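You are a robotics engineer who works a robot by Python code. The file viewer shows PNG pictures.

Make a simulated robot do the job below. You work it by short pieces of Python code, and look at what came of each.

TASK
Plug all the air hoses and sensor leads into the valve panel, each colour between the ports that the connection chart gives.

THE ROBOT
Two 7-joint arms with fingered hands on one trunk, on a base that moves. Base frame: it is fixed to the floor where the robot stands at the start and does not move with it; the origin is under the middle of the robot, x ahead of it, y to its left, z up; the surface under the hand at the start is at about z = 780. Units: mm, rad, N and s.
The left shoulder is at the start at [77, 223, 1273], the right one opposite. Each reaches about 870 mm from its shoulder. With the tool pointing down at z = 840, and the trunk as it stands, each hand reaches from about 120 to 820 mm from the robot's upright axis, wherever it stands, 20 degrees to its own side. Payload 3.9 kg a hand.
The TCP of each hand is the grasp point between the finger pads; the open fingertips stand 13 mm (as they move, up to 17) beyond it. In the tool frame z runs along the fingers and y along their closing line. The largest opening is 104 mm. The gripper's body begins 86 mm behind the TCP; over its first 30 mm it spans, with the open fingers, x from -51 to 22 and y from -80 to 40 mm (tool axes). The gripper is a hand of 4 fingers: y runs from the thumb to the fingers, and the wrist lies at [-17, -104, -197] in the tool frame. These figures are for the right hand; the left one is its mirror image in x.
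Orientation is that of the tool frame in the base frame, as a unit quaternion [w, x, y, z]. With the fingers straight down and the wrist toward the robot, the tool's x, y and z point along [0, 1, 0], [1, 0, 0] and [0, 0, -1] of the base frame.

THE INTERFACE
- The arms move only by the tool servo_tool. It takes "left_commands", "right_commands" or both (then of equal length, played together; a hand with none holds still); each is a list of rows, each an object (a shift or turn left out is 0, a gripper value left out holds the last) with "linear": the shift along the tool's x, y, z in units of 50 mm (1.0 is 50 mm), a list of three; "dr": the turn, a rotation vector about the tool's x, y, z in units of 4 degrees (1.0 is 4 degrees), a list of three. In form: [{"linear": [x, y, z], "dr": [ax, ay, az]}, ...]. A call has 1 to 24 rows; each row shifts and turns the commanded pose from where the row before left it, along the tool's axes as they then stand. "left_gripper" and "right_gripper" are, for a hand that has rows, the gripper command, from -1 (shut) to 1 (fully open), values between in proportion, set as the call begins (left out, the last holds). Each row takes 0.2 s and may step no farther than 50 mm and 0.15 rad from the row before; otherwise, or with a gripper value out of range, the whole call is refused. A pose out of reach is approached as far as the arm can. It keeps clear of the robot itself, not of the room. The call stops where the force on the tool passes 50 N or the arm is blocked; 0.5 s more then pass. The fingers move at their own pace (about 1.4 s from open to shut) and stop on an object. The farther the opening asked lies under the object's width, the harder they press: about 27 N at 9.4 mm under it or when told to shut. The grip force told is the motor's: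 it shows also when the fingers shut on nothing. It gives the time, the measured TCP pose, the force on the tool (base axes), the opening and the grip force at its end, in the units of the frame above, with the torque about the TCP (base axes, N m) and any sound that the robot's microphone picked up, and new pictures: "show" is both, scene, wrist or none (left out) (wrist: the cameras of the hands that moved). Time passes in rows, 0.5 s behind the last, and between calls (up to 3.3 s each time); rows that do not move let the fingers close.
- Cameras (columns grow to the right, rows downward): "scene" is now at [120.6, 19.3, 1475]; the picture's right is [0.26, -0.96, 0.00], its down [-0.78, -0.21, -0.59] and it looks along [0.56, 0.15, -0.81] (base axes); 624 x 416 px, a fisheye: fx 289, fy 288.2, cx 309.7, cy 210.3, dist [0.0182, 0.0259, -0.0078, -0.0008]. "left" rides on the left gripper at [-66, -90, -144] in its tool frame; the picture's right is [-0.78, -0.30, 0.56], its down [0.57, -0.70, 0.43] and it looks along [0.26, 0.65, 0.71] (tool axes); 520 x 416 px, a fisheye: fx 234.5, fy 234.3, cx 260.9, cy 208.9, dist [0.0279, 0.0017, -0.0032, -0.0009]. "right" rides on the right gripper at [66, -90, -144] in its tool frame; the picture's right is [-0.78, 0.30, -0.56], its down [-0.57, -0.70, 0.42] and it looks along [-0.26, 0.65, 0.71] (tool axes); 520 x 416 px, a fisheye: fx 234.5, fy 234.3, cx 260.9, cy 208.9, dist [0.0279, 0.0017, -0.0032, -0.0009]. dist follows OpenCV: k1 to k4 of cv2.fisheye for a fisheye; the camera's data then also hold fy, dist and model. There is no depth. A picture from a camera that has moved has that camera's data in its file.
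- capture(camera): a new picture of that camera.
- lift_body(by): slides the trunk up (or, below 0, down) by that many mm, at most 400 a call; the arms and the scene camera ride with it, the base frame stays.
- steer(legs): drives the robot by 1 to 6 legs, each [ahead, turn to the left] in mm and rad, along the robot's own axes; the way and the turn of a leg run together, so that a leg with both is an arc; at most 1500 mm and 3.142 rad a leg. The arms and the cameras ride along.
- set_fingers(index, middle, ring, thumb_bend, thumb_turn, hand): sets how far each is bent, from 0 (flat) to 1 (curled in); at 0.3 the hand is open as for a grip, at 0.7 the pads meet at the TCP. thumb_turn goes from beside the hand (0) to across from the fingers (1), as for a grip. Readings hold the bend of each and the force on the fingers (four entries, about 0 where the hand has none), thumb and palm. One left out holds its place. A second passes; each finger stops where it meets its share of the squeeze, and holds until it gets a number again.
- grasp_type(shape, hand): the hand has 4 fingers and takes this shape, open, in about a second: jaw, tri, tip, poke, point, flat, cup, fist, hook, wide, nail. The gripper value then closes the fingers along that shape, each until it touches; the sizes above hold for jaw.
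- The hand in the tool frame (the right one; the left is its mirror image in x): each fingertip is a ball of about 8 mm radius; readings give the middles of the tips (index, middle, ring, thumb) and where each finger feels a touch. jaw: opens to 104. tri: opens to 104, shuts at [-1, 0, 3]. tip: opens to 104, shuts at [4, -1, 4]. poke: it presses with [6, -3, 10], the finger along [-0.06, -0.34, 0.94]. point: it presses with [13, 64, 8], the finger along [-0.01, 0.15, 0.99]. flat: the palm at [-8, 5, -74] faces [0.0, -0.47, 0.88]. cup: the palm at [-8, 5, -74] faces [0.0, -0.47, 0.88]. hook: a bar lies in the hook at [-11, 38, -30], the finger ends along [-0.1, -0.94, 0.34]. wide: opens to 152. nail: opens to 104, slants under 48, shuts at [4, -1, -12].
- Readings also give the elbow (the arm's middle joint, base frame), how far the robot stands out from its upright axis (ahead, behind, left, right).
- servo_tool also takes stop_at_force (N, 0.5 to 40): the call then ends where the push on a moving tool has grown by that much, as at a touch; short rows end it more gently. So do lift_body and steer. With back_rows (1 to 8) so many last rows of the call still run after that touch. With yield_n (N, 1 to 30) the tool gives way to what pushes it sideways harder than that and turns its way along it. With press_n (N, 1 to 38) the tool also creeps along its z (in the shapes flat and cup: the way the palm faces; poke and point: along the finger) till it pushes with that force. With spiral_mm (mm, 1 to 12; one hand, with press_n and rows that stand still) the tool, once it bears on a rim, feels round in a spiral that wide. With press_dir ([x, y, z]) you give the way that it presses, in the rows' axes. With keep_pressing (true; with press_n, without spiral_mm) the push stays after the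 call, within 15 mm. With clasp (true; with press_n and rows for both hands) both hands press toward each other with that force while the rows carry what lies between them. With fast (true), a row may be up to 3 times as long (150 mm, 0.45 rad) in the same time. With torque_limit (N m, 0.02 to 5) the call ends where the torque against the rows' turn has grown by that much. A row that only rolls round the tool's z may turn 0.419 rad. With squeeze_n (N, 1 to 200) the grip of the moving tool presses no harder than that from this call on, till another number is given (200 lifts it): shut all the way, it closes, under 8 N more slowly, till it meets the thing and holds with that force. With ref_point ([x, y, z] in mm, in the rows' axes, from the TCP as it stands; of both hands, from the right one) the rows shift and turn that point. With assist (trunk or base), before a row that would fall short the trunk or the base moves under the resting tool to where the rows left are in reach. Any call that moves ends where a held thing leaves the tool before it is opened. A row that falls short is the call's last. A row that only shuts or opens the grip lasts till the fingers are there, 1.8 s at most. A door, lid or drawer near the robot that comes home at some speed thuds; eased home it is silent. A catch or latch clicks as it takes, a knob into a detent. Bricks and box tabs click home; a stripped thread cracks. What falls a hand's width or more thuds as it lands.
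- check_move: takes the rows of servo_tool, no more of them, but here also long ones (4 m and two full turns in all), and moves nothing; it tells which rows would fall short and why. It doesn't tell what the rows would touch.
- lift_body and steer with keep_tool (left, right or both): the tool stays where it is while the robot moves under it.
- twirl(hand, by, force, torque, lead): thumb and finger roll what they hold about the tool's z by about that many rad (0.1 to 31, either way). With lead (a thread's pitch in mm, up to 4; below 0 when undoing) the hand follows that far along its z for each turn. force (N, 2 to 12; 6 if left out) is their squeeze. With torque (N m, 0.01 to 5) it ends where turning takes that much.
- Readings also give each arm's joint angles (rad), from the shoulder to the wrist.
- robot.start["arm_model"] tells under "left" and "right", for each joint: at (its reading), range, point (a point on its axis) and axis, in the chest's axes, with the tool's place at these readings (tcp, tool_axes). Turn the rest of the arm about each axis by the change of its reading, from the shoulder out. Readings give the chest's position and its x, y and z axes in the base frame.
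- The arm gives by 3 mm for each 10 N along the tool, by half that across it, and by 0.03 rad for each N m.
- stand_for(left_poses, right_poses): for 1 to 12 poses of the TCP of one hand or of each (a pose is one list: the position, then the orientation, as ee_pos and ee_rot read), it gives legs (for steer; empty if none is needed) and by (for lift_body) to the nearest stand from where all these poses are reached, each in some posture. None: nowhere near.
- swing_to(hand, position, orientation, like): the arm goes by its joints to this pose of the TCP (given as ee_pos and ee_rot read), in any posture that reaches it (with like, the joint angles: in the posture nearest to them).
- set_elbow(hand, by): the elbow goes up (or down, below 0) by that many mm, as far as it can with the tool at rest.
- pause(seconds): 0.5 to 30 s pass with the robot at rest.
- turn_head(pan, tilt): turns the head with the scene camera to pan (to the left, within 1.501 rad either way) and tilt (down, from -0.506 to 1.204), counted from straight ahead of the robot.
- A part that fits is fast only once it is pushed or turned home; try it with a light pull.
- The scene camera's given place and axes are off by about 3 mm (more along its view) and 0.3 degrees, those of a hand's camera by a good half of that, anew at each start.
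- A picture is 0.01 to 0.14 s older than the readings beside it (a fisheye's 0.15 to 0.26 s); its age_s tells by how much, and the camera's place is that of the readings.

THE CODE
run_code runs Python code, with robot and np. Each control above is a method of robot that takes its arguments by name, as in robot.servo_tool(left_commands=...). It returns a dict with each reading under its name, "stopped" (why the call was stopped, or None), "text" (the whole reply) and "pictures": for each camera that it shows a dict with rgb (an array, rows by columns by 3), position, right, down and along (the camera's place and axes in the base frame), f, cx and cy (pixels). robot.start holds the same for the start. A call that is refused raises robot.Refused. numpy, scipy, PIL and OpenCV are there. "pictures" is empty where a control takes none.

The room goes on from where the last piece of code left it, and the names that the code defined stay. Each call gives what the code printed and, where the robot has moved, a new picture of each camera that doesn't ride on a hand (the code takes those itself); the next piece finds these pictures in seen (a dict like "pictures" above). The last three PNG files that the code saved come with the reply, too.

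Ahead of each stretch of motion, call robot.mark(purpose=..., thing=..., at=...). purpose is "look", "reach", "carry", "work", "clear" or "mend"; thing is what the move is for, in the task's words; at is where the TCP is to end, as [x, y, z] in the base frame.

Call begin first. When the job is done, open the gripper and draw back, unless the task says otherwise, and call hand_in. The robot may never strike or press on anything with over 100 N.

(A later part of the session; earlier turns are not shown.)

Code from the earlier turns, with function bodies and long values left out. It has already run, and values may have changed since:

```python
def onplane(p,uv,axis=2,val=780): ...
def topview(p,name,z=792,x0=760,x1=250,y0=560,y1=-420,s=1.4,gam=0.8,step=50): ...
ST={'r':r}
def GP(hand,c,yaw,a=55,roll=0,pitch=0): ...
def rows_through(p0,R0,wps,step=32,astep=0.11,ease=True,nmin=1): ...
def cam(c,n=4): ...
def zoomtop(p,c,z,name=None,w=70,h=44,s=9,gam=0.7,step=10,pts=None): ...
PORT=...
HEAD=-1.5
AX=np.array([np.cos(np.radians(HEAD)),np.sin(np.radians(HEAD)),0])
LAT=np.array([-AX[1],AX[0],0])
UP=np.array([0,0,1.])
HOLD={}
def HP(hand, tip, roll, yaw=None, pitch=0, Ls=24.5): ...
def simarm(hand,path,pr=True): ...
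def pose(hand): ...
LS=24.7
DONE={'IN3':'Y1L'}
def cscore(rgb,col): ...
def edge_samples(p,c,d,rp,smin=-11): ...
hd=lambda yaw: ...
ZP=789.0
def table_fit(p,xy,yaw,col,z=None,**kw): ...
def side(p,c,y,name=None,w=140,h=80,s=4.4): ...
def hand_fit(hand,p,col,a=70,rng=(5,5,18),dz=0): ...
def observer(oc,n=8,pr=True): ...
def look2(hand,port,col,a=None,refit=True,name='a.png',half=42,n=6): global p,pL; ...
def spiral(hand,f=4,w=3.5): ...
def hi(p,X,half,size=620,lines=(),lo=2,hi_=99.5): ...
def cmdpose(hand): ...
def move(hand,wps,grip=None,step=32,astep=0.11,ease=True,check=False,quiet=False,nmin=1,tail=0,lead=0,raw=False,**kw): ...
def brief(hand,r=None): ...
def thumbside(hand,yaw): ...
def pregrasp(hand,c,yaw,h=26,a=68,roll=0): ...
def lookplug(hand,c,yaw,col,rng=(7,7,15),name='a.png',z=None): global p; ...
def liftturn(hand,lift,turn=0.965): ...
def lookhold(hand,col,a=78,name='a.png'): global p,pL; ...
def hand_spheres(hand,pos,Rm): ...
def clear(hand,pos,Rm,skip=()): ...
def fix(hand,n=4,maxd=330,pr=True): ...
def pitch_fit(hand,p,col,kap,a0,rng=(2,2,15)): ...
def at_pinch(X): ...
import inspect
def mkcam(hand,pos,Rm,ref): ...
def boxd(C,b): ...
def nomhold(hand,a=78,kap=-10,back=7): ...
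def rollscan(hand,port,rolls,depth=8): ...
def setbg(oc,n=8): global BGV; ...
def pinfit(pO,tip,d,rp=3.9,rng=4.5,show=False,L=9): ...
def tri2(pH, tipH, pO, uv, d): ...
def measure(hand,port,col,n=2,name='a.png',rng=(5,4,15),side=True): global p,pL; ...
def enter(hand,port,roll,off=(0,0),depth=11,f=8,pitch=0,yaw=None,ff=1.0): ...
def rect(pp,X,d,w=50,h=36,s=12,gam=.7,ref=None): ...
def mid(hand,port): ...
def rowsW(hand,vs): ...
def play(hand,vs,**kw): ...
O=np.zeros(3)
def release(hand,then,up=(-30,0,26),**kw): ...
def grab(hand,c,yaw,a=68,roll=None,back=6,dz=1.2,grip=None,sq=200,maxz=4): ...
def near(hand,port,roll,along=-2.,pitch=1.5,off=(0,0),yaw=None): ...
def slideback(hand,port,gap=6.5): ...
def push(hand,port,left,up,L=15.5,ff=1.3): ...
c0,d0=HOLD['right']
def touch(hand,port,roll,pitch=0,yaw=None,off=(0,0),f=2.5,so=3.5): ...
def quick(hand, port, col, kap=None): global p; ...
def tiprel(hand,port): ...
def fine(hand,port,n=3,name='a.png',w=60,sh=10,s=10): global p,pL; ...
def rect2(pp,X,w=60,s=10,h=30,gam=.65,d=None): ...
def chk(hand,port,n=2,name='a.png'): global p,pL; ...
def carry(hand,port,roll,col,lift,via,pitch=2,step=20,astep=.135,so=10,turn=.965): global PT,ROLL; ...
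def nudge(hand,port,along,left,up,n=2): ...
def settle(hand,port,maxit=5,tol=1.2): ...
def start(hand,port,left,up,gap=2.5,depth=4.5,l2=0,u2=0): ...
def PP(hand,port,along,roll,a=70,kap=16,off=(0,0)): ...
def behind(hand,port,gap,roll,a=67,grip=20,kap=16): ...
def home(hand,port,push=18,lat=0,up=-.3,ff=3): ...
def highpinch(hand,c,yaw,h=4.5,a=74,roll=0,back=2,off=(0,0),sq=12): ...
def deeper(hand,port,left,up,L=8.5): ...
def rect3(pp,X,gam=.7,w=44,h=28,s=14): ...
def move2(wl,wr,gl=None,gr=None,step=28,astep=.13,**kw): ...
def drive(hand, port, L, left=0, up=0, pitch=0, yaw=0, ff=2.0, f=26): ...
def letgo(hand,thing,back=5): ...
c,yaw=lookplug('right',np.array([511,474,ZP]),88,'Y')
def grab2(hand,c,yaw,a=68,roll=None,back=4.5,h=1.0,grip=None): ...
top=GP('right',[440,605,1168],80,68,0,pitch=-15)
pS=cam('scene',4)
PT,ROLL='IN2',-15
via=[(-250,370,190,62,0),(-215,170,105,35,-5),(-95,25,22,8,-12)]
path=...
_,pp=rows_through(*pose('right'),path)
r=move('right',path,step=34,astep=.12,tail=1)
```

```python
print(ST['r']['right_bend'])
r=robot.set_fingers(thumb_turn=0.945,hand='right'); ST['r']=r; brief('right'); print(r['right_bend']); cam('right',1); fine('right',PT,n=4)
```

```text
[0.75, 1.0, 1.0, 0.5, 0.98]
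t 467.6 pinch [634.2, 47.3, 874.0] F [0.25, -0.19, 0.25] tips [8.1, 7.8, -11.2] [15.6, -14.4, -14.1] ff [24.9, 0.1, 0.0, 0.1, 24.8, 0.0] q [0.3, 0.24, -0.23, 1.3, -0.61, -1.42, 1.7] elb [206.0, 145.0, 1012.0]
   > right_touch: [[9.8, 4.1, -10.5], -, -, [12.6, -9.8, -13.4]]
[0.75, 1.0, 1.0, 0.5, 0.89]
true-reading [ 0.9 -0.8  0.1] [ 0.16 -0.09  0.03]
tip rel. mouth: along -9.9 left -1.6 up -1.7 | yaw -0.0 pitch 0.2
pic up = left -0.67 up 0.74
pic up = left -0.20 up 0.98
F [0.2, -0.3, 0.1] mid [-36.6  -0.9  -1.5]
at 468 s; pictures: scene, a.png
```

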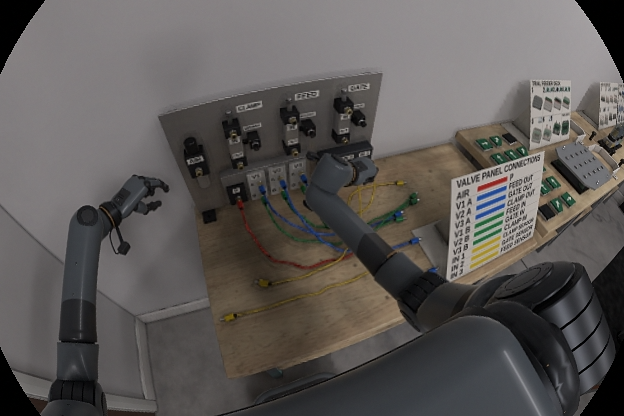

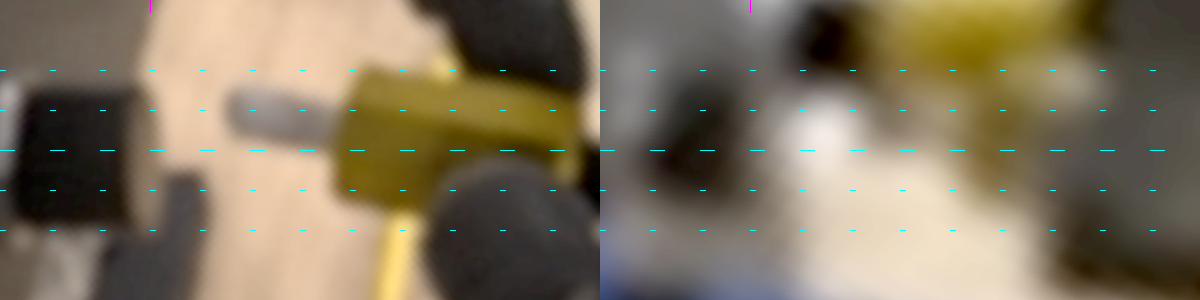

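```python
def sethold(hand,port,tip,dl,du):
    # measured tip rel. mouth (along,left,up) and slopes in degrees
    p0,R0=pose(hand); X=PORT[port]+tip[0]*AX+tip[1]*LAT+tip[2]*UP; d=AX+np.tan(np.radians(dl))*LAT+np.tan(np.radians(du))*UP; d/=np.linalg.norm(d)
    HOLD[hand]=(R0.T@(X-LS*d-p0),R0.T@d); dt=HOLD[hand][1]
    print('hold c',HOLD[hand][0].round(1),'a %.1f kappa %.1f'%(np.degrees(np.arccos(dt[2])),np.degrees(np.arctan2(-dt[1],abs(dt[0])))))
def near(hand,port,roll,along=-2.5,pitch=0,yaw=0,n=4):
    print(clear(hand,*HP(hand,PORT[port]+13*AX,roll,Ls=LS,pitch=pitch,yaw=HEAD+yaw),skip=[port]))
    r=move(hand,[HP(hand,PORT[port]+along*AX,roll,Ls=LS,pitch=pitch,yaw=HEAD+yaw)],step=4.5,astep=.04,ease=False,quiet=True,tail=1,raw=True); fine(hand,port,n=n)
sethold('right',PT,(-8,-5.6,1.4),-6.5,5.5)
near('right',PT,-16,pitch=2,yaw=-1)
```

```text
hold c [ 14.6  -1.4 -12.1] a 80.9 kappa -22.4
[(10.4, 'cam', 'fOUT'), (12.2, 'iDIP', 'IN3plug'), (12.3, 'iDIP', 'IN3')]
true-reading [ 0.3 -3.   0.2] [-0.07 -0.33 -0.25]
tip rel. mouth: along -2.2 left -2.0 up 2.1 | yaw -1.3 pitch 2.3
pic up = left -0.66 up 0.76
pic up = left -0.20 up 0.98
F [-0.2, 0.0, 0.0] mid [-31.5   2.1   0.4]
at 469 s; pictures: scene, a.png
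```

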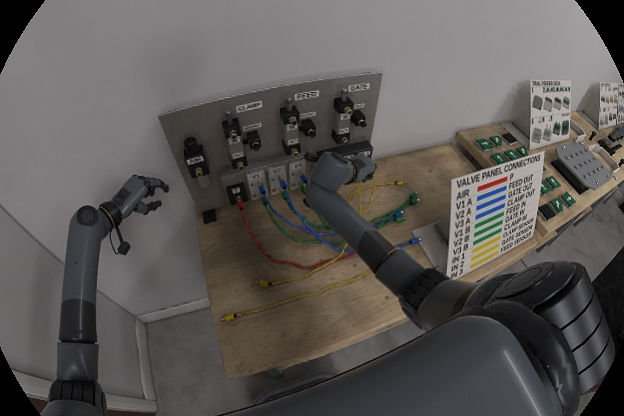

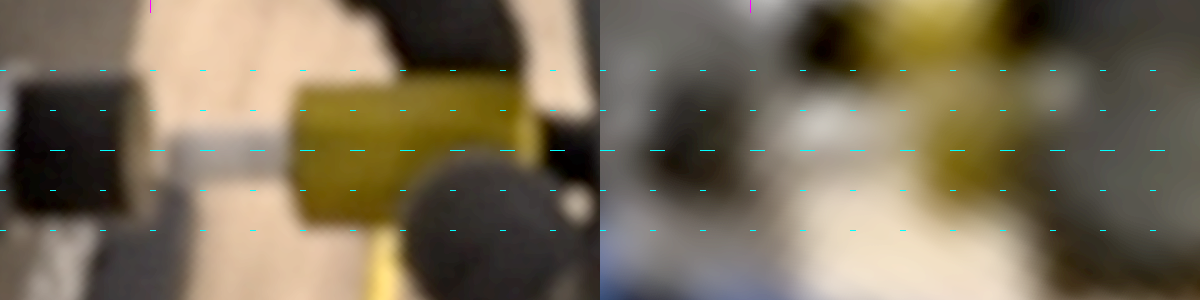

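```python
def ease(hand,port,left,up,gap=2.5,depth=6,f=4):
    robot.mark(purpose='work',thing='plug into '+port,at=(pose(hand)[0]+(gap+13)*AX).round().tolist())
    n=int(np.ceil((gap+depth)/2.2))
    r=play(hand,[left*LAT+up*UP]+[(gap+depth)/n*AX]*n,stop_at_force=f); fine(hand,port,n=2); return r
r=ease('right',PT,-1.6,-.3)
```

```text
t 469.9 pinch [643.3, 45.6, 877.0] F [0.2, 0.5, -0.7] tips [8.1, 7.8, -11.2] [12.7, -16.4, -14.3] ff [23.9, 0.0, 0.0, 0.0, 23.7, 0.1] q [0.32, 0.27, -0.24, 1.29, -0.57, -1.39, 1.59] elb [214.0, 134.0, 1013.0]
   > right_touch: [[10.0, 3.6, -11.5], -, -, [10.7, -10.9, -12.1]]
   > stopped in row 4 (right hand): the force on the tool changed by as much as was asked; the commanded pose now l
true-reading [ 0.3 -1.2 -1.4] [-0.04  0.15 -0.08]
tip rel. mouth: along 0.7 left -4.2 up 0.6 | yaw -1.3 pitch 2.0
pic up = left -0.66 up 0.75
pic up = left -0.20 up 0.98
F [0.2, 0.5, -0.7] mid [-29.3  -1.4   0.6]
at 470 s; pictures: scene, a.png
```

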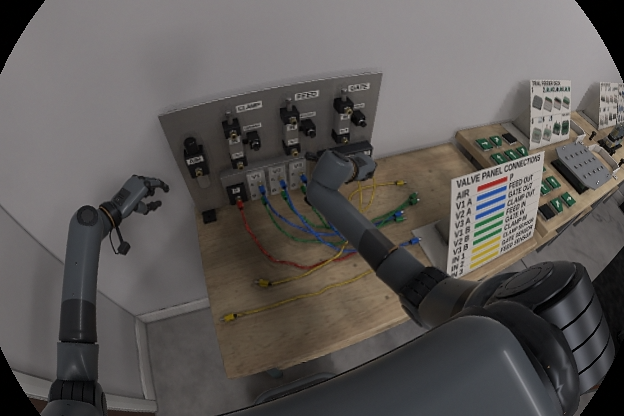

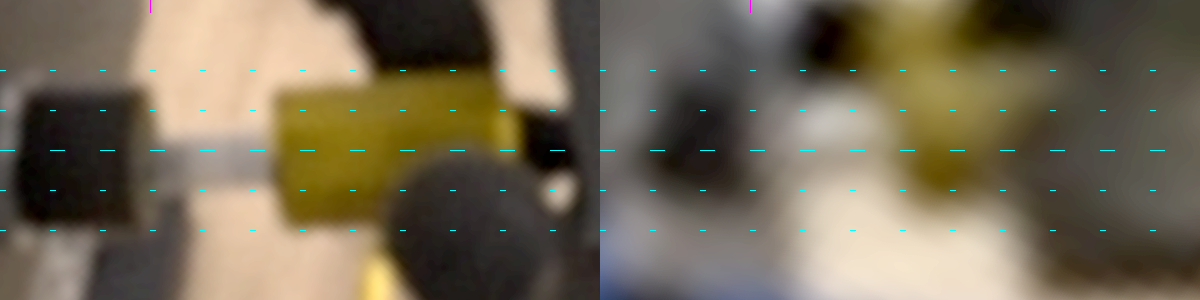

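```python
r=spiral('right',f=5,w=3.5); fine('right',PT,n=2)
```

```text
t 487.9 pinch [652.3, 44.7, 876.8] F [-3.14, -0.41, -0.43] tips [8.7, 7.7, -11.5] [12.7, -16.4, -14.3] ff [22.3, 0.1, 0.0, 0.1, 24.3, 0.1] q [0.32, 0.26, -0.23, 1.27, -0.6, -1.33, 1.62] elb [214.0, 136.0, 1013.0]
   > right_touch: [[8.7, 4.4, -11.0], -, -, [11.7, -11.3, -14.0]]
   > the right tool went since the first touch: [5.6, -1.9, -0.3]
true-reading [-0.4 -1.1 -0.4] [0.04 0.02 0.13]
tip rel. mouth: along 8.8 left -4.2 up 3.0 | yaw -0.2 pitch 4.6
pic up = left -0.66 up 0.75
pic up = left -0.20 up 0.98
F [-6.0, 1.8, -0.3] mid [-20.2  -1.8   0.8]
at 488 s; pictures: scene, a.png
```

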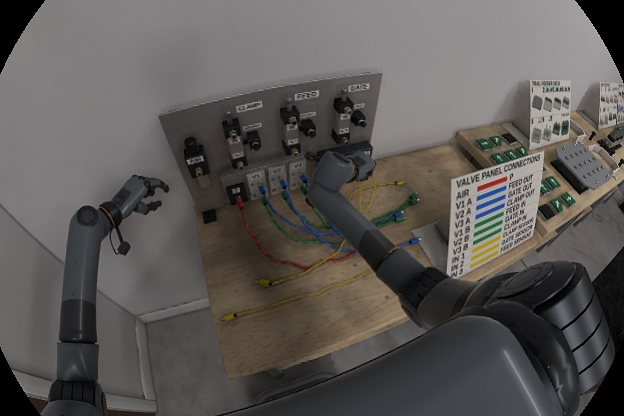

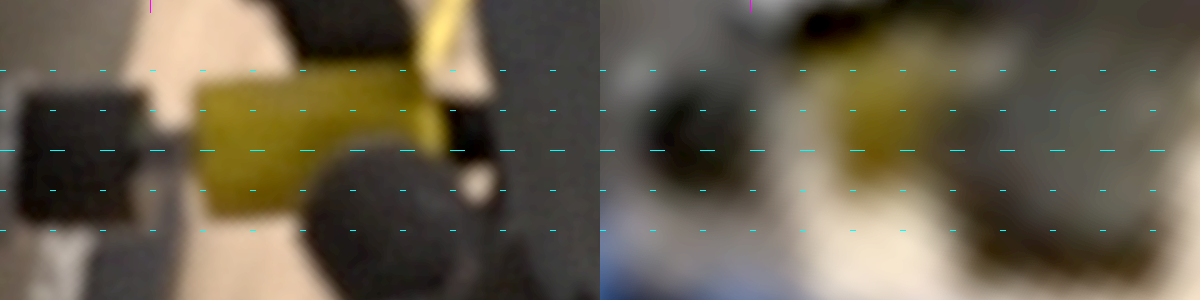

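```python
r=drive('right',PT,13,left=1.6,up=-1.8,ff=1.5)
```

```text
t 489.4 pinch [657.3, 45.1, 875.9] F [-18.6, -2.0, 0.5] tips [7.1, 7.7, -12.7] [11.9, -17.0, -15.1] ff [28.4, 0.0, 0.0, 0.1, 25.5, 0.1] q [0.35, 0.26, -0.23, 1.22, -0.6, -1.32, 1.64] elb [223.0, 140.0, 1021.0]
   > right_touch: [[10.0, 2.9, -10.7], -, -, [10.4, -12.3, -14.1]]
   > heard: snap
true-reading [ 0.9 -1.  -0.3] [-0.08  0.12 -0.17]
mid [-16.6  -1.3   0.6]
at 489 s; pictures: scene, a.png
```

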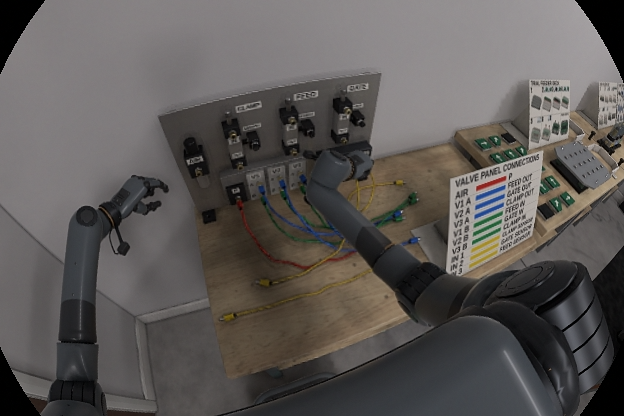

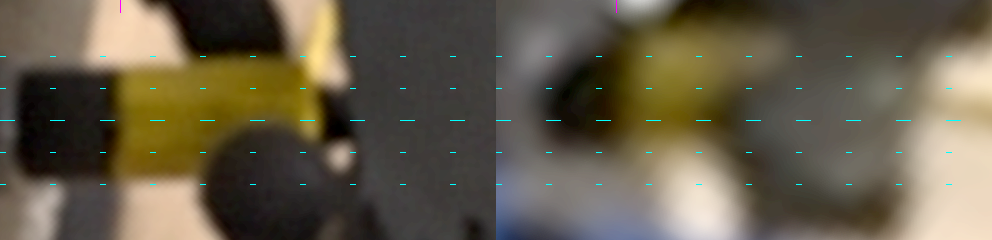

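```python
DONE['IN2']='Y2L'
pS=cam('scene',4); c0=onplane(pS,(263.5,282.5),789) if 'onplane' in globals() else None; print(c0)
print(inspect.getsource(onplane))
c,yaw=table_fit(pS,np.array([455,402]),85,'Y',rng=(12,12,24),step=(2,2,6))
zoomtop(pS,c,786,w=200,h=150,s=3,step=20).save('a.png')
```

```text
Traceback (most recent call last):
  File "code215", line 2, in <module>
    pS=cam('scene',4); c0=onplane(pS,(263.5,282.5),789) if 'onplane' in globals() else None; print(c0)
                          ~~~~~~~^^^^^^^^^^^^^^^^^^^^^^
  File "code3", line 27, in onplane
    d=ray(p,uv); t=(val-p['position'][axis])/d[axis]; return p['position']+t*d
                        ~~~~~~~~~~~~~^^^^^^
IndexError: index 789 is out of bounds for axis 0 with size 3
at 489 s; pictures: none, as the robot has not moved
```

```python
c,yaw=table_fit(pS,np.array([455,402]),85,'Y',rng=(12,12,24),step=(2,2,6))
zoomtop(pS,c,786,w=200,h=150,s=3,step=20).save('a.png')
nomhold('right',80,-18,4); rollscan('right','gS',[0,15,30,45],depth=13); rollscan('right','IN1',[-20,-15,-10,0,20,30],depth=13); rollscan('right','cS',[0,15,30,45],depth=13)
```

```text
plug [455. 387. 789.] yaw 62.2 score 13.1 [-14.9  -1.4 -22.8]
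gS 0 [(20.4, 'iDIP', 'gsens'), (21.5, 'tMCP', 'gIN'), (27.8, 'tIP', 'gcyl')] err 0.000 chart 139 margin 0.33
gS 15 [(20.2, 'iDIP', 'gsens'), (23.9, 'tMCP', 'gIN'), (27.8, 'tIP', 'gcyl')] err 0.000 chart 123 margin 0.28
gS 30 [(18.7, 'iDIP', 'gsens'), (26.6, 'tIP', 'gIN'), (27.8, 'tIP', 'gcyl')] err 0.000 chart 105 margin 0.23
gS 45 [(17.3, 'iDIP', 'gsens'), (26.1, 'tIP', 'gIN'), (28.7, 'tIP', 'gcyl')] err 0.000 chart 84 margin 0.18
IN1 -20 [(4.6, 'cam', 'fOUT'), (9.5, 'cam', 'fcyl'), (12.9, 'iPIP', 'inbox')] err 0.000 chart 185 margin 0.53
IN1 -15 [(-0.5, 'cam', 'fOUT'), (6.9, 'cam', 'fcyl'), (11.5, 'iDIP', 'IN2')] err 0.000 chart 183 margin 0.54
IN1 -10 [(0.5, 'cam', 'fOUT'), (6.7, 'cam', 'fcyl'), (9.8, 'iDIP', 'IN2plug')] err 0.000 chart 180 margin 0.55
IN1 0 [(5.7, 'mPIP', 'IN2plug'), (6.7, 'cam', 'fcyl'), (7.8, 'iDIP', 'IN2')] err 0.000 chart 165 margin 0.55
IN1 20 [(-7.0, 'iPIP', 'IN2plug'), (-6.4, 'rPIP', 'IN2hose'), (-3.9, 'iPIP', 'IN2')] err 0.000 chart 150 margin 0.54
IN1 30 [(-9.5, 'iPIP', 'IN2plug'), (-5.8, 'rPIP', 'IN2hose'), (-4.1, 'iPIP', 'IN2')] err 0.000 chart 129 margin 0.54
cS 0 [(17.6, 'iDIP', 'csens'), (20.3, 'tMCP', 'cIN'), (26.7, 'ttip', 'ccyl')] err 0.000 chart 168 margin 0.14
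cS 15 [(17.4, 'iDIP', 'csens'), (21.5, 'tMCP', 'cIN'), (26.9, 'ttip', 'ccyl')] err 0.000 chart 167 margin 0.16
cS 30 [(16.1, 'iDIP', 'csens'), (22.7, 'iMCP', 'fIN'), (24.5, 'iMCP', 'fcyl')] err 0.000 chart 166 margin 0.19
cS 45 [(15.5, 'iDIP', 'csens'), (20.5, 'iMCP', 'fcyl'), (23.0, 'iMCP', 'fIN')] err 0.000 chart 165 margin 0.19
at 489 s; pictures: a.png
```

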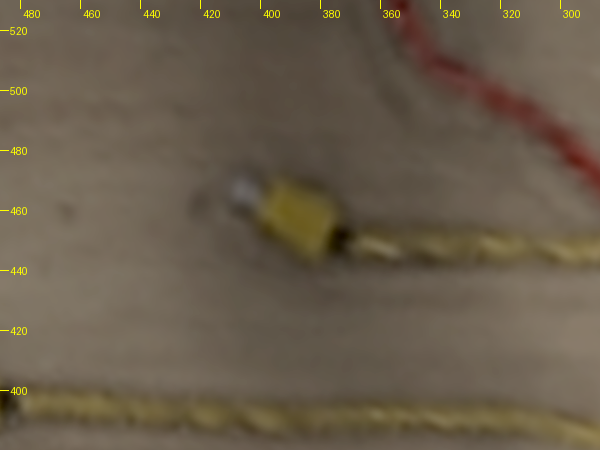

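```python
def goto(hand,thing,c,yaw,col,via,h=26,a=68,step=32,off=(0,0),back=4.5,up=22,roll=None):
    p0,R0=ST['rel']; sg=1 if hand=='right' else -1
    T=GP(hand,np.array([c[0]+off[0],c[1]+off[1],ZP+h])-back*hd(yaw),yaw,a,-sg if roll is None else roll)
    robot.mark(purpose='reach',thing=thing,at=T[0].round().tolist())
    r=move(hand,[(p0-30*AX-up*R0[:,2],R0)]+[GP(hand,v[:3],v[3],v[4],v[5]) for v in via]+[T],step=step,astep=.135)
    return lookplug(hand,np.array([c[0],c[1],ZP]),yaw,col,rng=(9,9,18))
ST['rel']=letgo('right','yellow lead plug in IN2',back=7)
c,yaw=goto('right','other plug of that yellow lead',c,62,'Y',[(545,170,930,20,72,-6),(468,345,860,54,68,-1)])
```

```text
t 490.5 pinch [659.0, 50.2, 874.6] F [-3.0, -2.27, 0.93] tips [9.2, 19.1, -11.6] [8.3, -24.2, -13.0] ff [0.1, 0.0, 0.0, 0.1, 0.1, 0.2] q [0.34, 0.26, -0.23, 1.24, -0.6, -1.32, 1.63] elb [218.0, 138.0, 1015.0]
t 494.4 pinch [452.1, 378.1, 814.3] F [0.4, 0.6, 0.5] tips [9.2, 19.1, -11.6] [2.0, -21.6, -12.4] ff [0.0, 0.1, 0.1, 0.0, 0.1, 0.0] q [-0.12, 0.29, -0.9, 1.84, -0.55, -1.25, 1.82] elb [69.0, 138.0, 986.0]
   err [-0.8 -5.  -0.7] [-0.4 -0.2 -0. ]
true-reading [ 0.3 -2.5  0.8] [ 0.07  0.1  -0.23]
plug [454.3 386.1 789. ] yaw 63.3 score 28.7 [-1.1  0.3  1.3]
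at 494 s; pictures: scene, a.png
```

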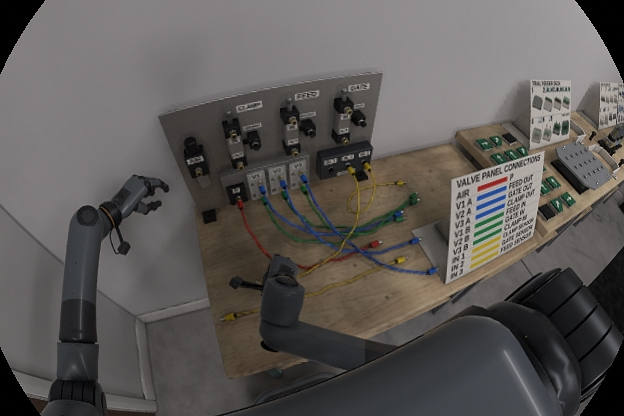

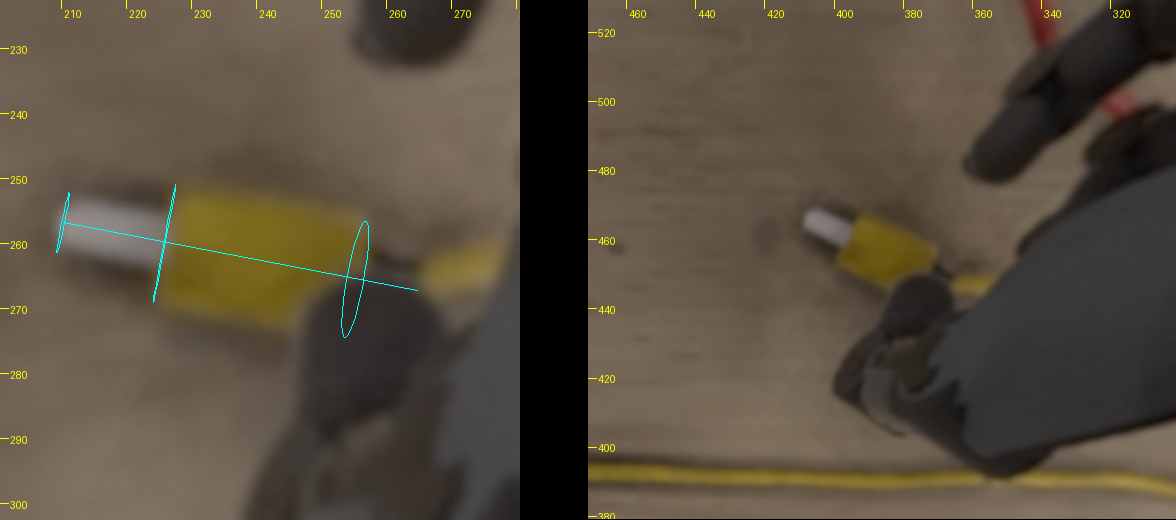

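```python
def carry2(hand,port,roll,col,lift,via,pitch=0,step=32,astep=.125,so=11,turn=.968,a=79,kap=-15,dry=False,name=None):
    global PT,ROLL
    PT,ROLL=port,roll; nomhold(hand,a,kap,4)
    T=HP(hand,PORT[port]-so*AX,roll,Ls=LS,pitch=pitch)
    path=[HP(hand,PORT[port]+np.array(v[:3],float),v[4],yaw=v[3],Ls=LS) for v in via]+[T]
    if dry:
        _,pp=rows_through(*pose(hand),path); print(min(clear(hand,*t,skip=[port])[0] for t in pp),clear(hand,*HP(hand,PORT[port]+13*AX,roll,Ls=LS,pitch=pitch),skip=[port])); simarm(hand,pp)
        move(hand,path+[HP(hand,PORT[port]+22*AX,roll,Ls=LS,pitch=pitch)],check=True); return
    robot.mark(purpose='carry',thing={'G':'green hose','B':'blue hose','R':'red hose','Y':'yellow sensor lead'}[col]+' plug to '+(name or port),at=T[0].round().tolist())
    if not liftturn(hand,lift,turn): return False
    r=move(hand,path,step=step,astep=astep,tail=1)
    if r['stopped']: return False
    fine(hand,port,n=3); return True
via=[(-205,270,-90,45,6),(-150,100,-10,20,16),(-60,12,0,4,20)]
carry2('right','gS',22,'Y',(0,0,24),via,dry=True)
```

```text
(42.1, 'iDIP', 'gsens') [(21.2, 'iDIP', 'gsens'), (25.1, 'tMCP', 'gIN'), (26.1, 'tIP', 'gcyl')]
  sim: maxerr 0.000 minchart 91 endchart 91 margin 0.12 q [ 0.44  0.51  0.05  1.66  0.28 -1.8   1.51] elb [ 243.   66. 1060.] wrist [ 552.   35. 1220.]
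19 every row is in reach
at 494 s; pictures: scene
```

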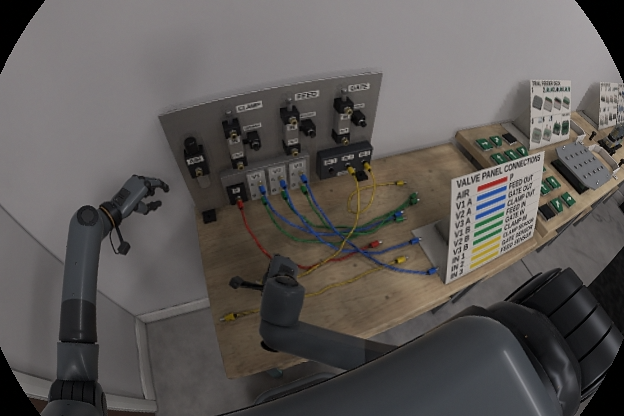

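```python
ok=grab2('right',c,yaw)
if ok: carry2('right','gS',22,'Y',(0,-4,24),via,name='GATE SENSOR')
```

```text
down: tips z [788.9, 789.6] F [0.08, 0.49, -0.21]
closed: w 7.3 [13.7, 0.0, 0.1, 0.1, 15.4, 0.0] [[6.3, 4.0, -12.2], None, None, [0.7, -9.9, -12.4]] F [0.03, 0.05, 0.45]
t 500.5 pinch [452.5, 383.1, 813.3] F [0.17, -0.04, -0.5] tips [7.6, 9.7, -11.1] [13.0, -17.2, -13.1] ff [11.1, 0.0, 0.0, 0.1, 10.7, 0.0] q [-0.11, 0.29, -0.9, 1.84, -0.52, -1.24, 1.81] elb [74.0, 134.0, 986.0]
   > right_touch: [[10.2, 4.4, -11.2], -, -, [11.0, -11.5, -13.1]]
t 504.8 pinch [634.2, 20.9, 1024.4] F [0.4, -0.7, -1.1] tips [8.5, 8.2, -11.1] [13.0, -17.2, -13.1] ff [11.0, 0.0, 0.0, 0.0, 10.8, 0.0] q [0.44, 0.52, 0.04, 1.66, 0.29, -1.79, 1.52] elb [240.0, 65.0, 1059.0]
   > right_touch: [[8.7, 3.1, -11.4], -, -, [11.2, -10.6, -12.7]]
   err [ 0.9  0.1 -0.1] [-0.2 -0.   0.4]
true-reading [-2.   1.1 -1.7] [0.1  0.14 0.2 ]
tip rel. mouth: along -12.1 left 1.5 up -1.8 | yaw 0.6 pitch -0.1
pic up = left -0.98 up 0.20
pic up = left 0.04 up 1.00
F [0.4, -0.7, -1.1] mid [-37.    1.   -0.4]
at 505 s; pictures: scene, a.png
```

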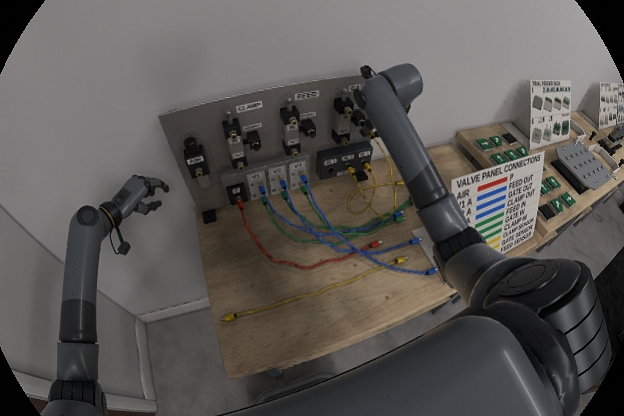

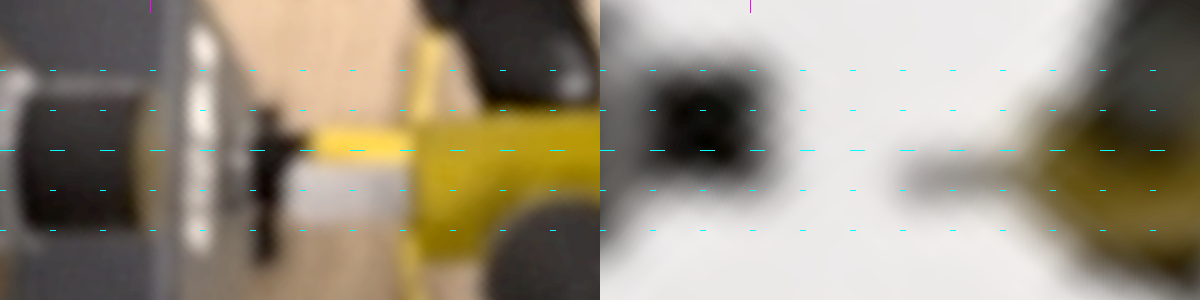

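```python
nudge('right',PT,11,-2.05,5.1,n=3)
```

```text
t 505.7 pinch [646.0, 19.3, 1028.4] F [0.1, -0.2, 0.1] tips [8.5, 8.2, -11.1] [13.0, -17.2, -13.1] ff [11.3, 0.0, 0.1, 0.1, 11.1, 0.0] q [0.48, 0.53, 0.03, 1.61, 0.29, -1.78, 1.51] elb [250.0, 66.0, 1068.0]
   > right_touch: [[9.2, 3.6, -11.0], -, -, [11.0, -10.7, -13.2]]
true-reading [ 0.  -2.5 -1.3] [-0.08 -0.09  0.12]
tip rel. mouth: along 1.8 left -3.2 up 2.7 | yaw 0.5 pitch 0.1
pic up = left -0.98 up 0.17
pic up = left 0.04 up 1.00
F [0.1, -0.2, 0.1] mid [-25.2  -0.2   3.6]
at 506 s; pictures: scene, a.png
```

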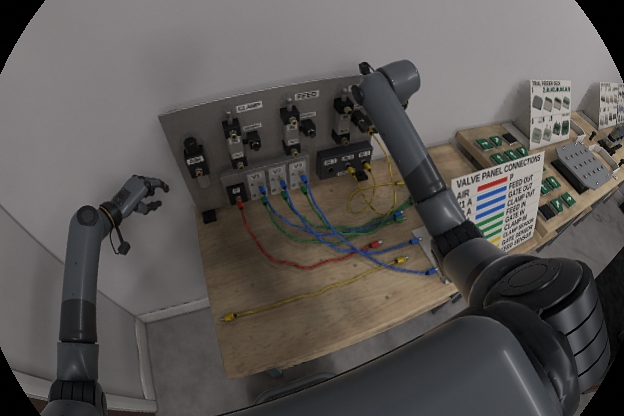

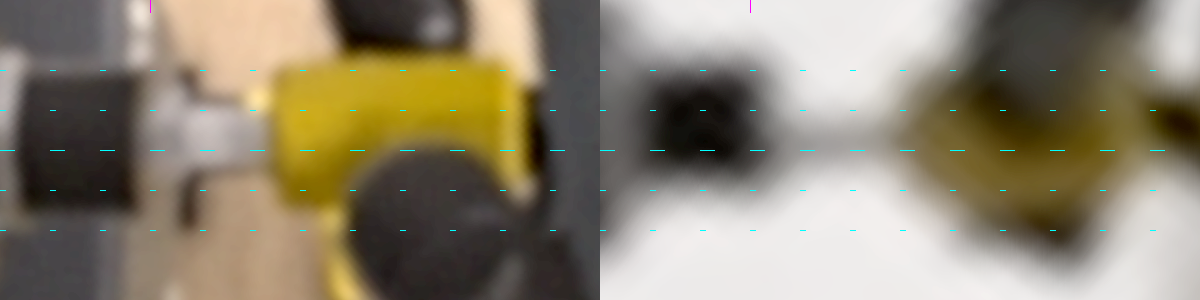

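```python
r=ease('right',PT,.2,1.5,gap=1.5,depth=7,f=5)
```

```text
t 507.3 pinch [649.9, 18.6, 1030.1] F [-2.0, 0.9, -1.0] tips [8.5, 8.2, -11.1] [13.0, -17.2, -13.1] ff [11.4, 0.0, 0.0, 0.0, 11.0, 0.0] q [0.49, 0.53, 0.03, 1.58, 0.3, -1.78, 1.51] elb [256.0, 65.0, 1073.0]
   > right_touch: [[10.3, 3.7, -10.7], -, -, [11.3, -11.9, -13.3]]
   > stopped in row 5 (right hand): the force on the tool changed by as much as was asked; the commanded pose now l
true-reading [ 0.4 -2.3 -1.5] [-0.09 -0.03  0.03]
tip rel. mouth: along 6.1 left -3.7 up 4.2 | yaw 0.4 pitch 0.1
pic up = left -0.99 up 0.17
pic up = left 0.04 up 1.00
F [-2.0, 0.9, -1.0] mid [-21.3  -0.8   5.4]
at 507 s; pictures: scene, a.png
```

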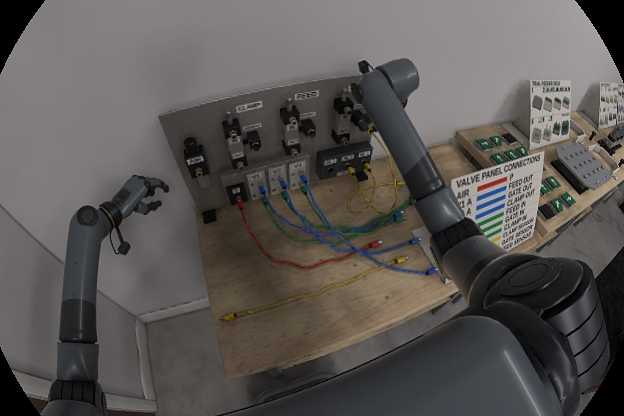

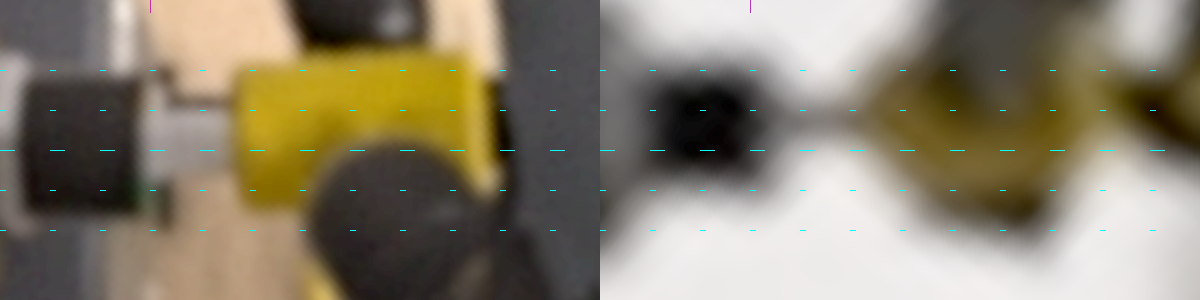

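```python
PORT['gS']=PORT['gS']+[0,-.6,2.8]
for n in ('cS','fS'): PORT[n][2]=PORT['gS'][2]
PORT['fS'][1]=PORT['gS'][1]+144.6; PORT['cS'][1]=PORT['gS'][1]+289.2; print({n:PORT[n] for n in ('gS','fS','cS')})
deeper('right',PT,1.6,-1.3,L=10)
```

```text
{'gS': array([ 676.15,   21.4 , 1029.8 ]), 'fS': array([ 679.8,  166. , 1029.8]), 'cS': array([ 683.5,  310.6, 1029.8])}
t 508.5 pinch [654.4, 17.7, 1029.5] F [-14.6, 0.2, -2.0] tips [8.5, 8.2, -11.1] [11.0, -17.8, -13.6] ff [13.9, 0.0, 0.1, 0.0, 12.4, 0.0] q [0.52, 0.53, 0.02, 1.55, 0.29, -1.76, 1.51] elb [259.0, 65.0, 1076.0]
   > right_touch: [[9.9, 3.6, -9.6], -, -, [10.8, -11.3, -13.5]]
true-reading [ 0.4 -2.4 -1.4] [-0.11  0.08  0.03]
mid [-17.8  -1.    2. ]
at 509 s; pictures: scene, a.png
```

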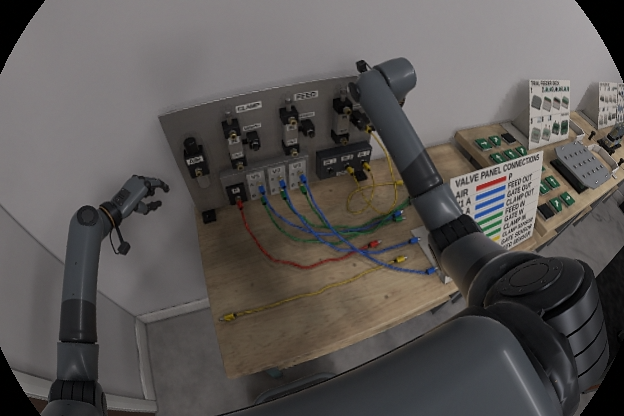

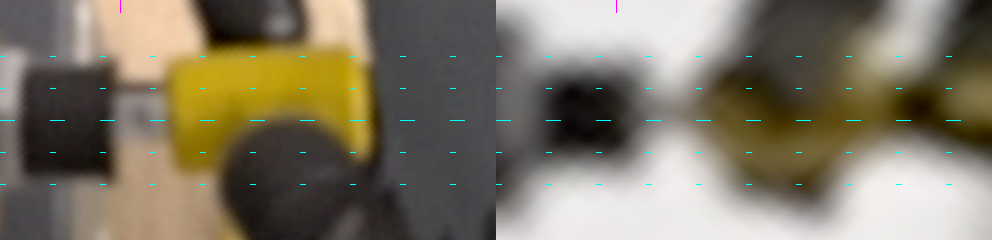

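```python
r=play('right',[1.4*LAT-.8*UP,1.3*LAT-.7*UP,1*AX,O]); chk('right',PT)
```

```text
t 509.6 pinch [656.8, 21.1, 1028.8] F [-11.5, -2.7, -0.6] tips [8.5, 8.2, -11.1] [11.9, -17.7, -13.4] ff [14.7, 0.0, 0.1, 0.0, 10.9, 0.1] q [0.52, 0.53, 0.01, 1.55, 0.29, -1.76, 1.52] elb [261.0, 68.0, 1072.0]
   > right_touch: [[9.3, 2.1, -10.4], -, -, [10.1, -11.5, -13.5]]
true-reading [ 0.6 -4.4 -2.1] [-0.18  0.11  0.22]
mid [-15.1   2.5   1.4]
at 510 s; pictures: scene, a.png
```

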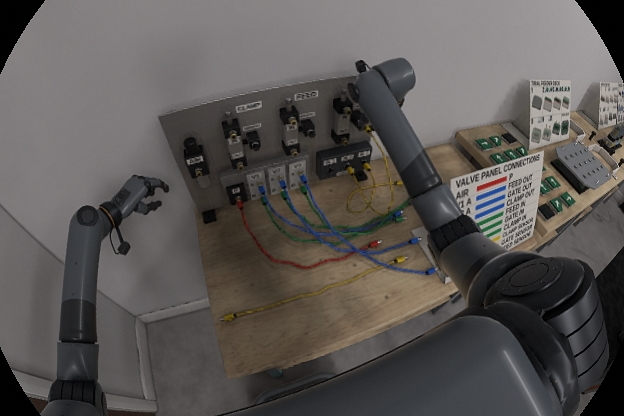

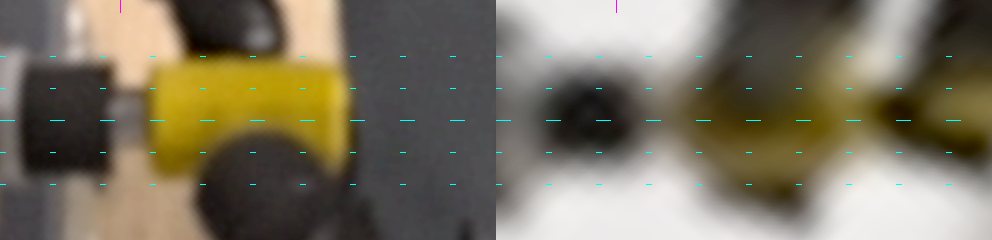

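```python
r=play('right',[2.5*AX,2.5*AX,O]); chk('right',PT)
```

```text
t 510.3 pinch [661.2, 18.8, 1027.8] F [-12.4, -2.8, -1.1] tips [8.5, 8.2, -11.1] [11.9, -17.7, -13.4] ff [15.2, 0.0, 0.0, 0.1, 11.3, 0.0] q [0.53, 0.53, 0.01, 1.52, 0.29, -1.75, 1.51] elb [265.0, 70.0, 1078.0]
   > right_touch: [[9.2, 3.3, -11.1], -, -, [10.7, -11.8, -13.0]]
   > heard: snap
true-reading [ 0.8 -2.4 -1.7] [-0.08  0.08  0.05]
mid [-10.6   0.4   0.4]
at 510 s; pictures: scene, a.png
```

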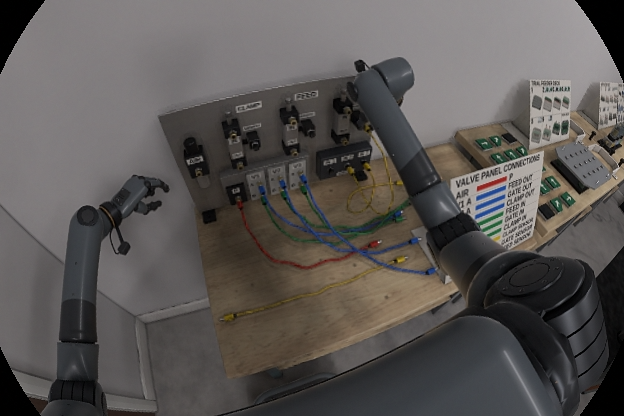

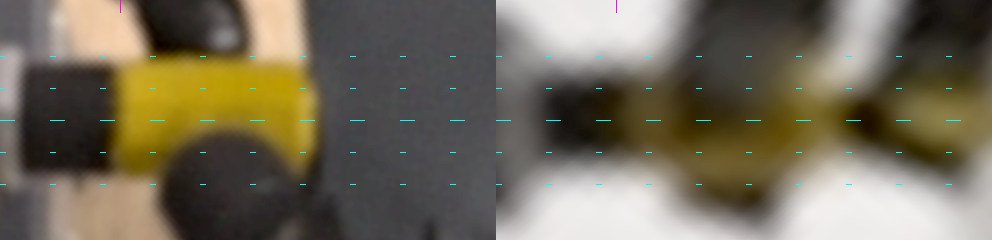

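```python
DONE['gS']='Y2R'
ST['rel']=letgo('right','yellow lead plug in GATE SENSOR',back=6)
c,yaw=goto('right','third yellow lead plug',np.array([394,501.]),88,'Y',[(540,150,1050,22,72,12),(415,440,880,74,68,0)],step=38)
```

```text
t 511.4 pinch [662.1, 23.2, 1027.6] F [-1.38, -1.95, -0.26] tips [8.8, 20.8, -11.8] [7.9, -25.1, -11.6] ff [0.0, 0.0, 0.1, 0.0, 0.0, 0.0] q [0.52, 0.52, 0.01, 1.54, 0.29, -1.75, 1.51] elb [266.0, 70.0, 1074.0]
t 515.8 pinch [391.0, 496.6, 818.1] F [0.0, 0.4, -0.1] tips [9.1, 20.4, -11.7] [1.2, -22.1, -13.3] ff [0.0, 0.0, 0.0, 0.0, 0.1, 0.0] q [0.52, 0.52, -1.59, 1.9, -0.2, -1.28, 2.2] elb [241.0, 91.0, 1045.0]
   err [-2.8  0.1  3.1] [ 0.3 -0.1 -0.2]
true-reading [ 0.6 -0.2 -0.1] [0.01 0.01 0.05]
plug [394.  500.5 789. ] yaw 86.8 score 25.3 [-0.5  0.  -1.2]
at 516 s; pictures: scene, a.png
```

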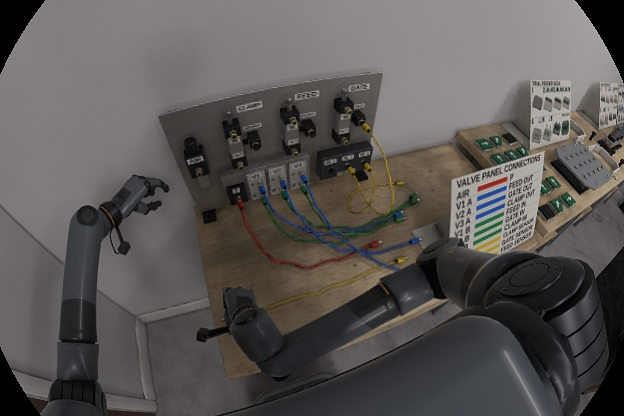

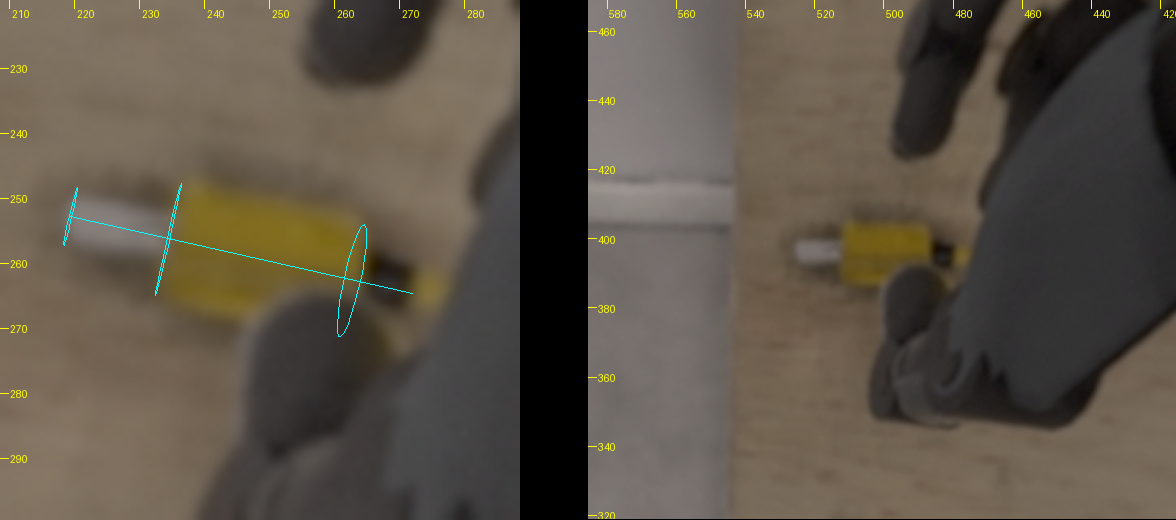

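```python
top=GP('right',[425,600,1165],80,72,0,pitch=-12)
path=[GP('right',[400,530,900],85,70,0,pitch=-4),GP('right',[412,570,1040],82,71,0,pitch=-9),top]
ok=grab2('right',c,yaw,h=2.2)
robot.mark(purpose='carry',thing='third yellow lead, drawn out from under the blue hose',at=top[0].round().tolist())
if ok: ok=liftturn('right',(0,4,24),.968)
if ok:
    r=move('right',path,step=26,astep=.1)
    pS=cam('scene',4); topview(pS,'b.png',z=786,x0=620,x1=280,y0=540,y1=-120,s=1.7,step=20)
```

```text
down: tips z [790.8, 791.9] F [0.12, -0.13, 0.51]
closed: w 7.8 [23.1, 0.0, 0.1, 0.1, 22.0, 0.0] [[4.9, 4.5, -8.4], None, None, [1.8, -8.4, -9.4]] F [-0.03, -0.01, 0.19]
t 522.0 pinch [396.4, 500.8, 814.8] F [-0.15, -0.27, 0.0] tips [8.2, 8.9, -11.3] [15.0, -14.5, -15.3] ff [22.9, 0.1, 0.0, 0.1, 22.6, 0.0] q [0.52, 0.49, -1.57, 1.86, -0.19, -1.29, 2.19] elb [241.0, 100.0, 1043.0]
   > right_touch: [[10.4, 4.8, -9.4], -, -, [12.2, -9.4, -12.2]]
t 525.9 pinch [424.6, 598.7, 1163.5] F [0.5, -0.9, -0.5] tips [8.1, 9.0, -12.2] [15.0, -14.5, -15.3] ff [22.8, 0.0, 0.0, 0.1, 22.5, 0.0] q [1.17, 0.22, -1.1, 2.16, 0.54, -1.95, 2.29] elb [377.0, 216.0, 1174.0]
   > right_touch: [[9.7, 5.8, -10.6], -, -, [12.2, -9.2, -12.6]]
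   err [-0.5 -1.3 -1.5] [-0.   0.3  0.3]
at 526 s; pictures: scene, b.png
```

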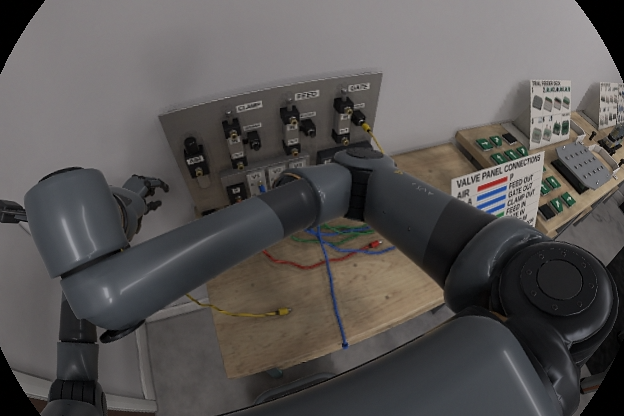

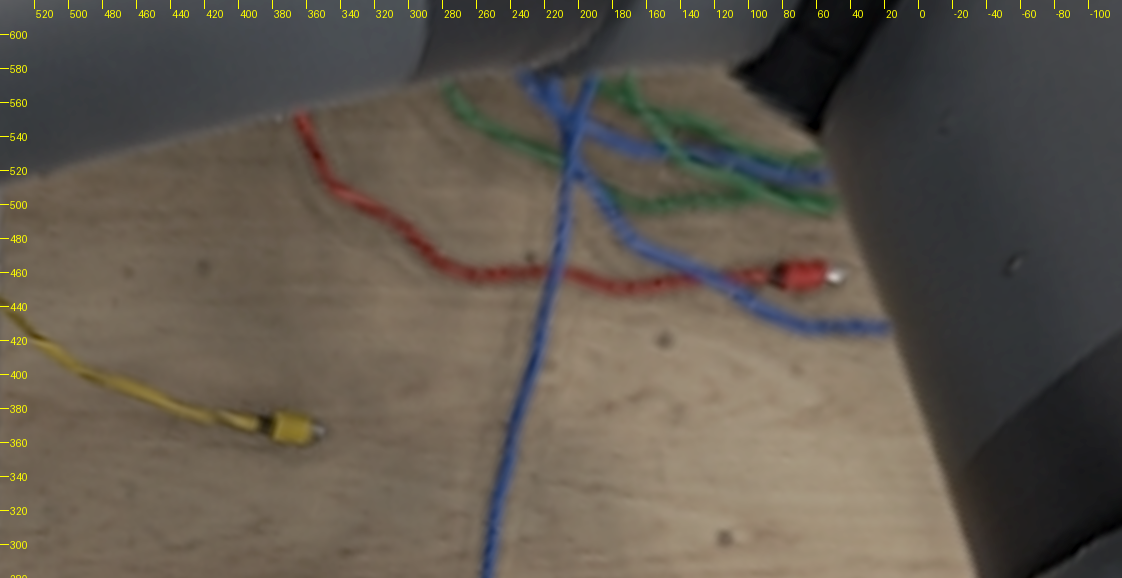

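```python
p=cam('right',2); nomhold('right',78,-16,4); cT,dT,_=pitch_fit('right',p,'Y',-17,78,rng=(4,1,15))
a=np.degrees(np.arccos(dT[2])); nomhold('right',a,-17,4); rollscan('right','IN1',[-25,-20,-5,0,5],depth=13)
pS=cam('scene',6); zoomtop(pS,np.array([280,255,0]),786,w=200,h=150,s=3,step=20).save('a.png')
```

```text
pitchfit c [ 13.6  -3.  -12.1] a 84.3 score 19.7 [0.9 1.1 6.3] world pitch 20.2
IN1 -25 [(0.3, 'cam', 'manifold'), (6.4, 'cam', 'fcyl'), (11.6, 'iPIP', 'inbox')] err 0.000 chart 127 margin 0.29
IN1 -20 [(0.2, 'cam', 'fcyl'), (4.0, 'cam', 'fOUT'), (7.9, 'cam', 'manifold')] err 0.000 chart 122 margin 0.33
IN1 -5 [(-5.5, 'cam', 'fcyl'), (1.5, 'cam', 'fOUT'), (8.4, 'iDIP', 'IN2plug')] err 0.000 chart 108 margin 0.45
IN1 0 [(-5.5, 'cam', 'fcyl'), (7.6, 'iDIP', 'IN2plug'), (7.8, 'iDIP', 'IN2')] err 0.000 chart 102 margin 0.50
IN1 5 [(-5.2, 'cam', 'fcyl'), (-2.3, 'cam', 'fS'), (-0.7, 'cam', 'fsens')] err 0.000 chart 96 margin 0.54
at 531 s; pictures: a.png
```

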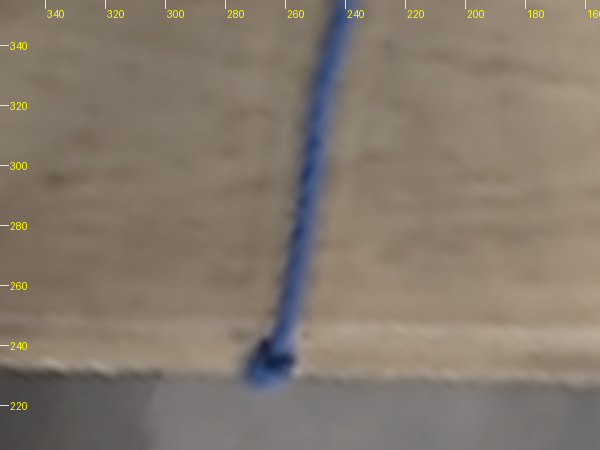

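```python
PT,ROLL='IN1',-2; nomhold('right',80,-17,4)
via=[(-255,340,190,62,0),(-215,150,105,35,0),(-95,22,22,8,-2)]
path=[HP('right',PORT[PT]+np.array(v[:3],float),v[4],yaw=v[3],Ls=LS) for v in via]+[HP('right',PORT[PT]-11*AX,ROLL,Ls=LS,pitch=1)]
robot.mark(purpose='carry',thing='yellow sensor lead plug to IN1',at=path[-1][0].round().tolist())
r=move('right',path,step=34,astep=.12,tail=1); fine('right',PT,n=3)
```

```text
t 536.4 pinch [632.9, 103.7, 877.1] F [0.4, 0.0, 0.3] tips [8.1, 9.0, -12.2] [15.0, -14.5, -15.3] ff [22.6, 0.0, 0.1, 0.1, 22.5, 0.0] q [0.34, 0.41, -0.44, 1.46, -0.2, -1.56, 1.81] elb [214.0, 101.0, 1024.0]
   > right_touch: [[10.4, 4.4, -11.2], -, -, [13.3, -10.7, -13.3]]
   err [-2.6 -0.4  2.3] [-0.3 -0.1  0.1]
true-reading [-1.1 -1.4 -1.3] [ 0.16  0.05 -0.24]
tip rel. mouth: along -14.6 left -1.9 up 1.0 | yaw -0.1 pitch 1.1
pic up = left -0.82 up 0.57
pic up = left -0.22 up 0.98
F [0.4, 0.0, 0.3] mid [-39.7  -1.1   3. ]
at 536 s; pictures: scene, a.png
```

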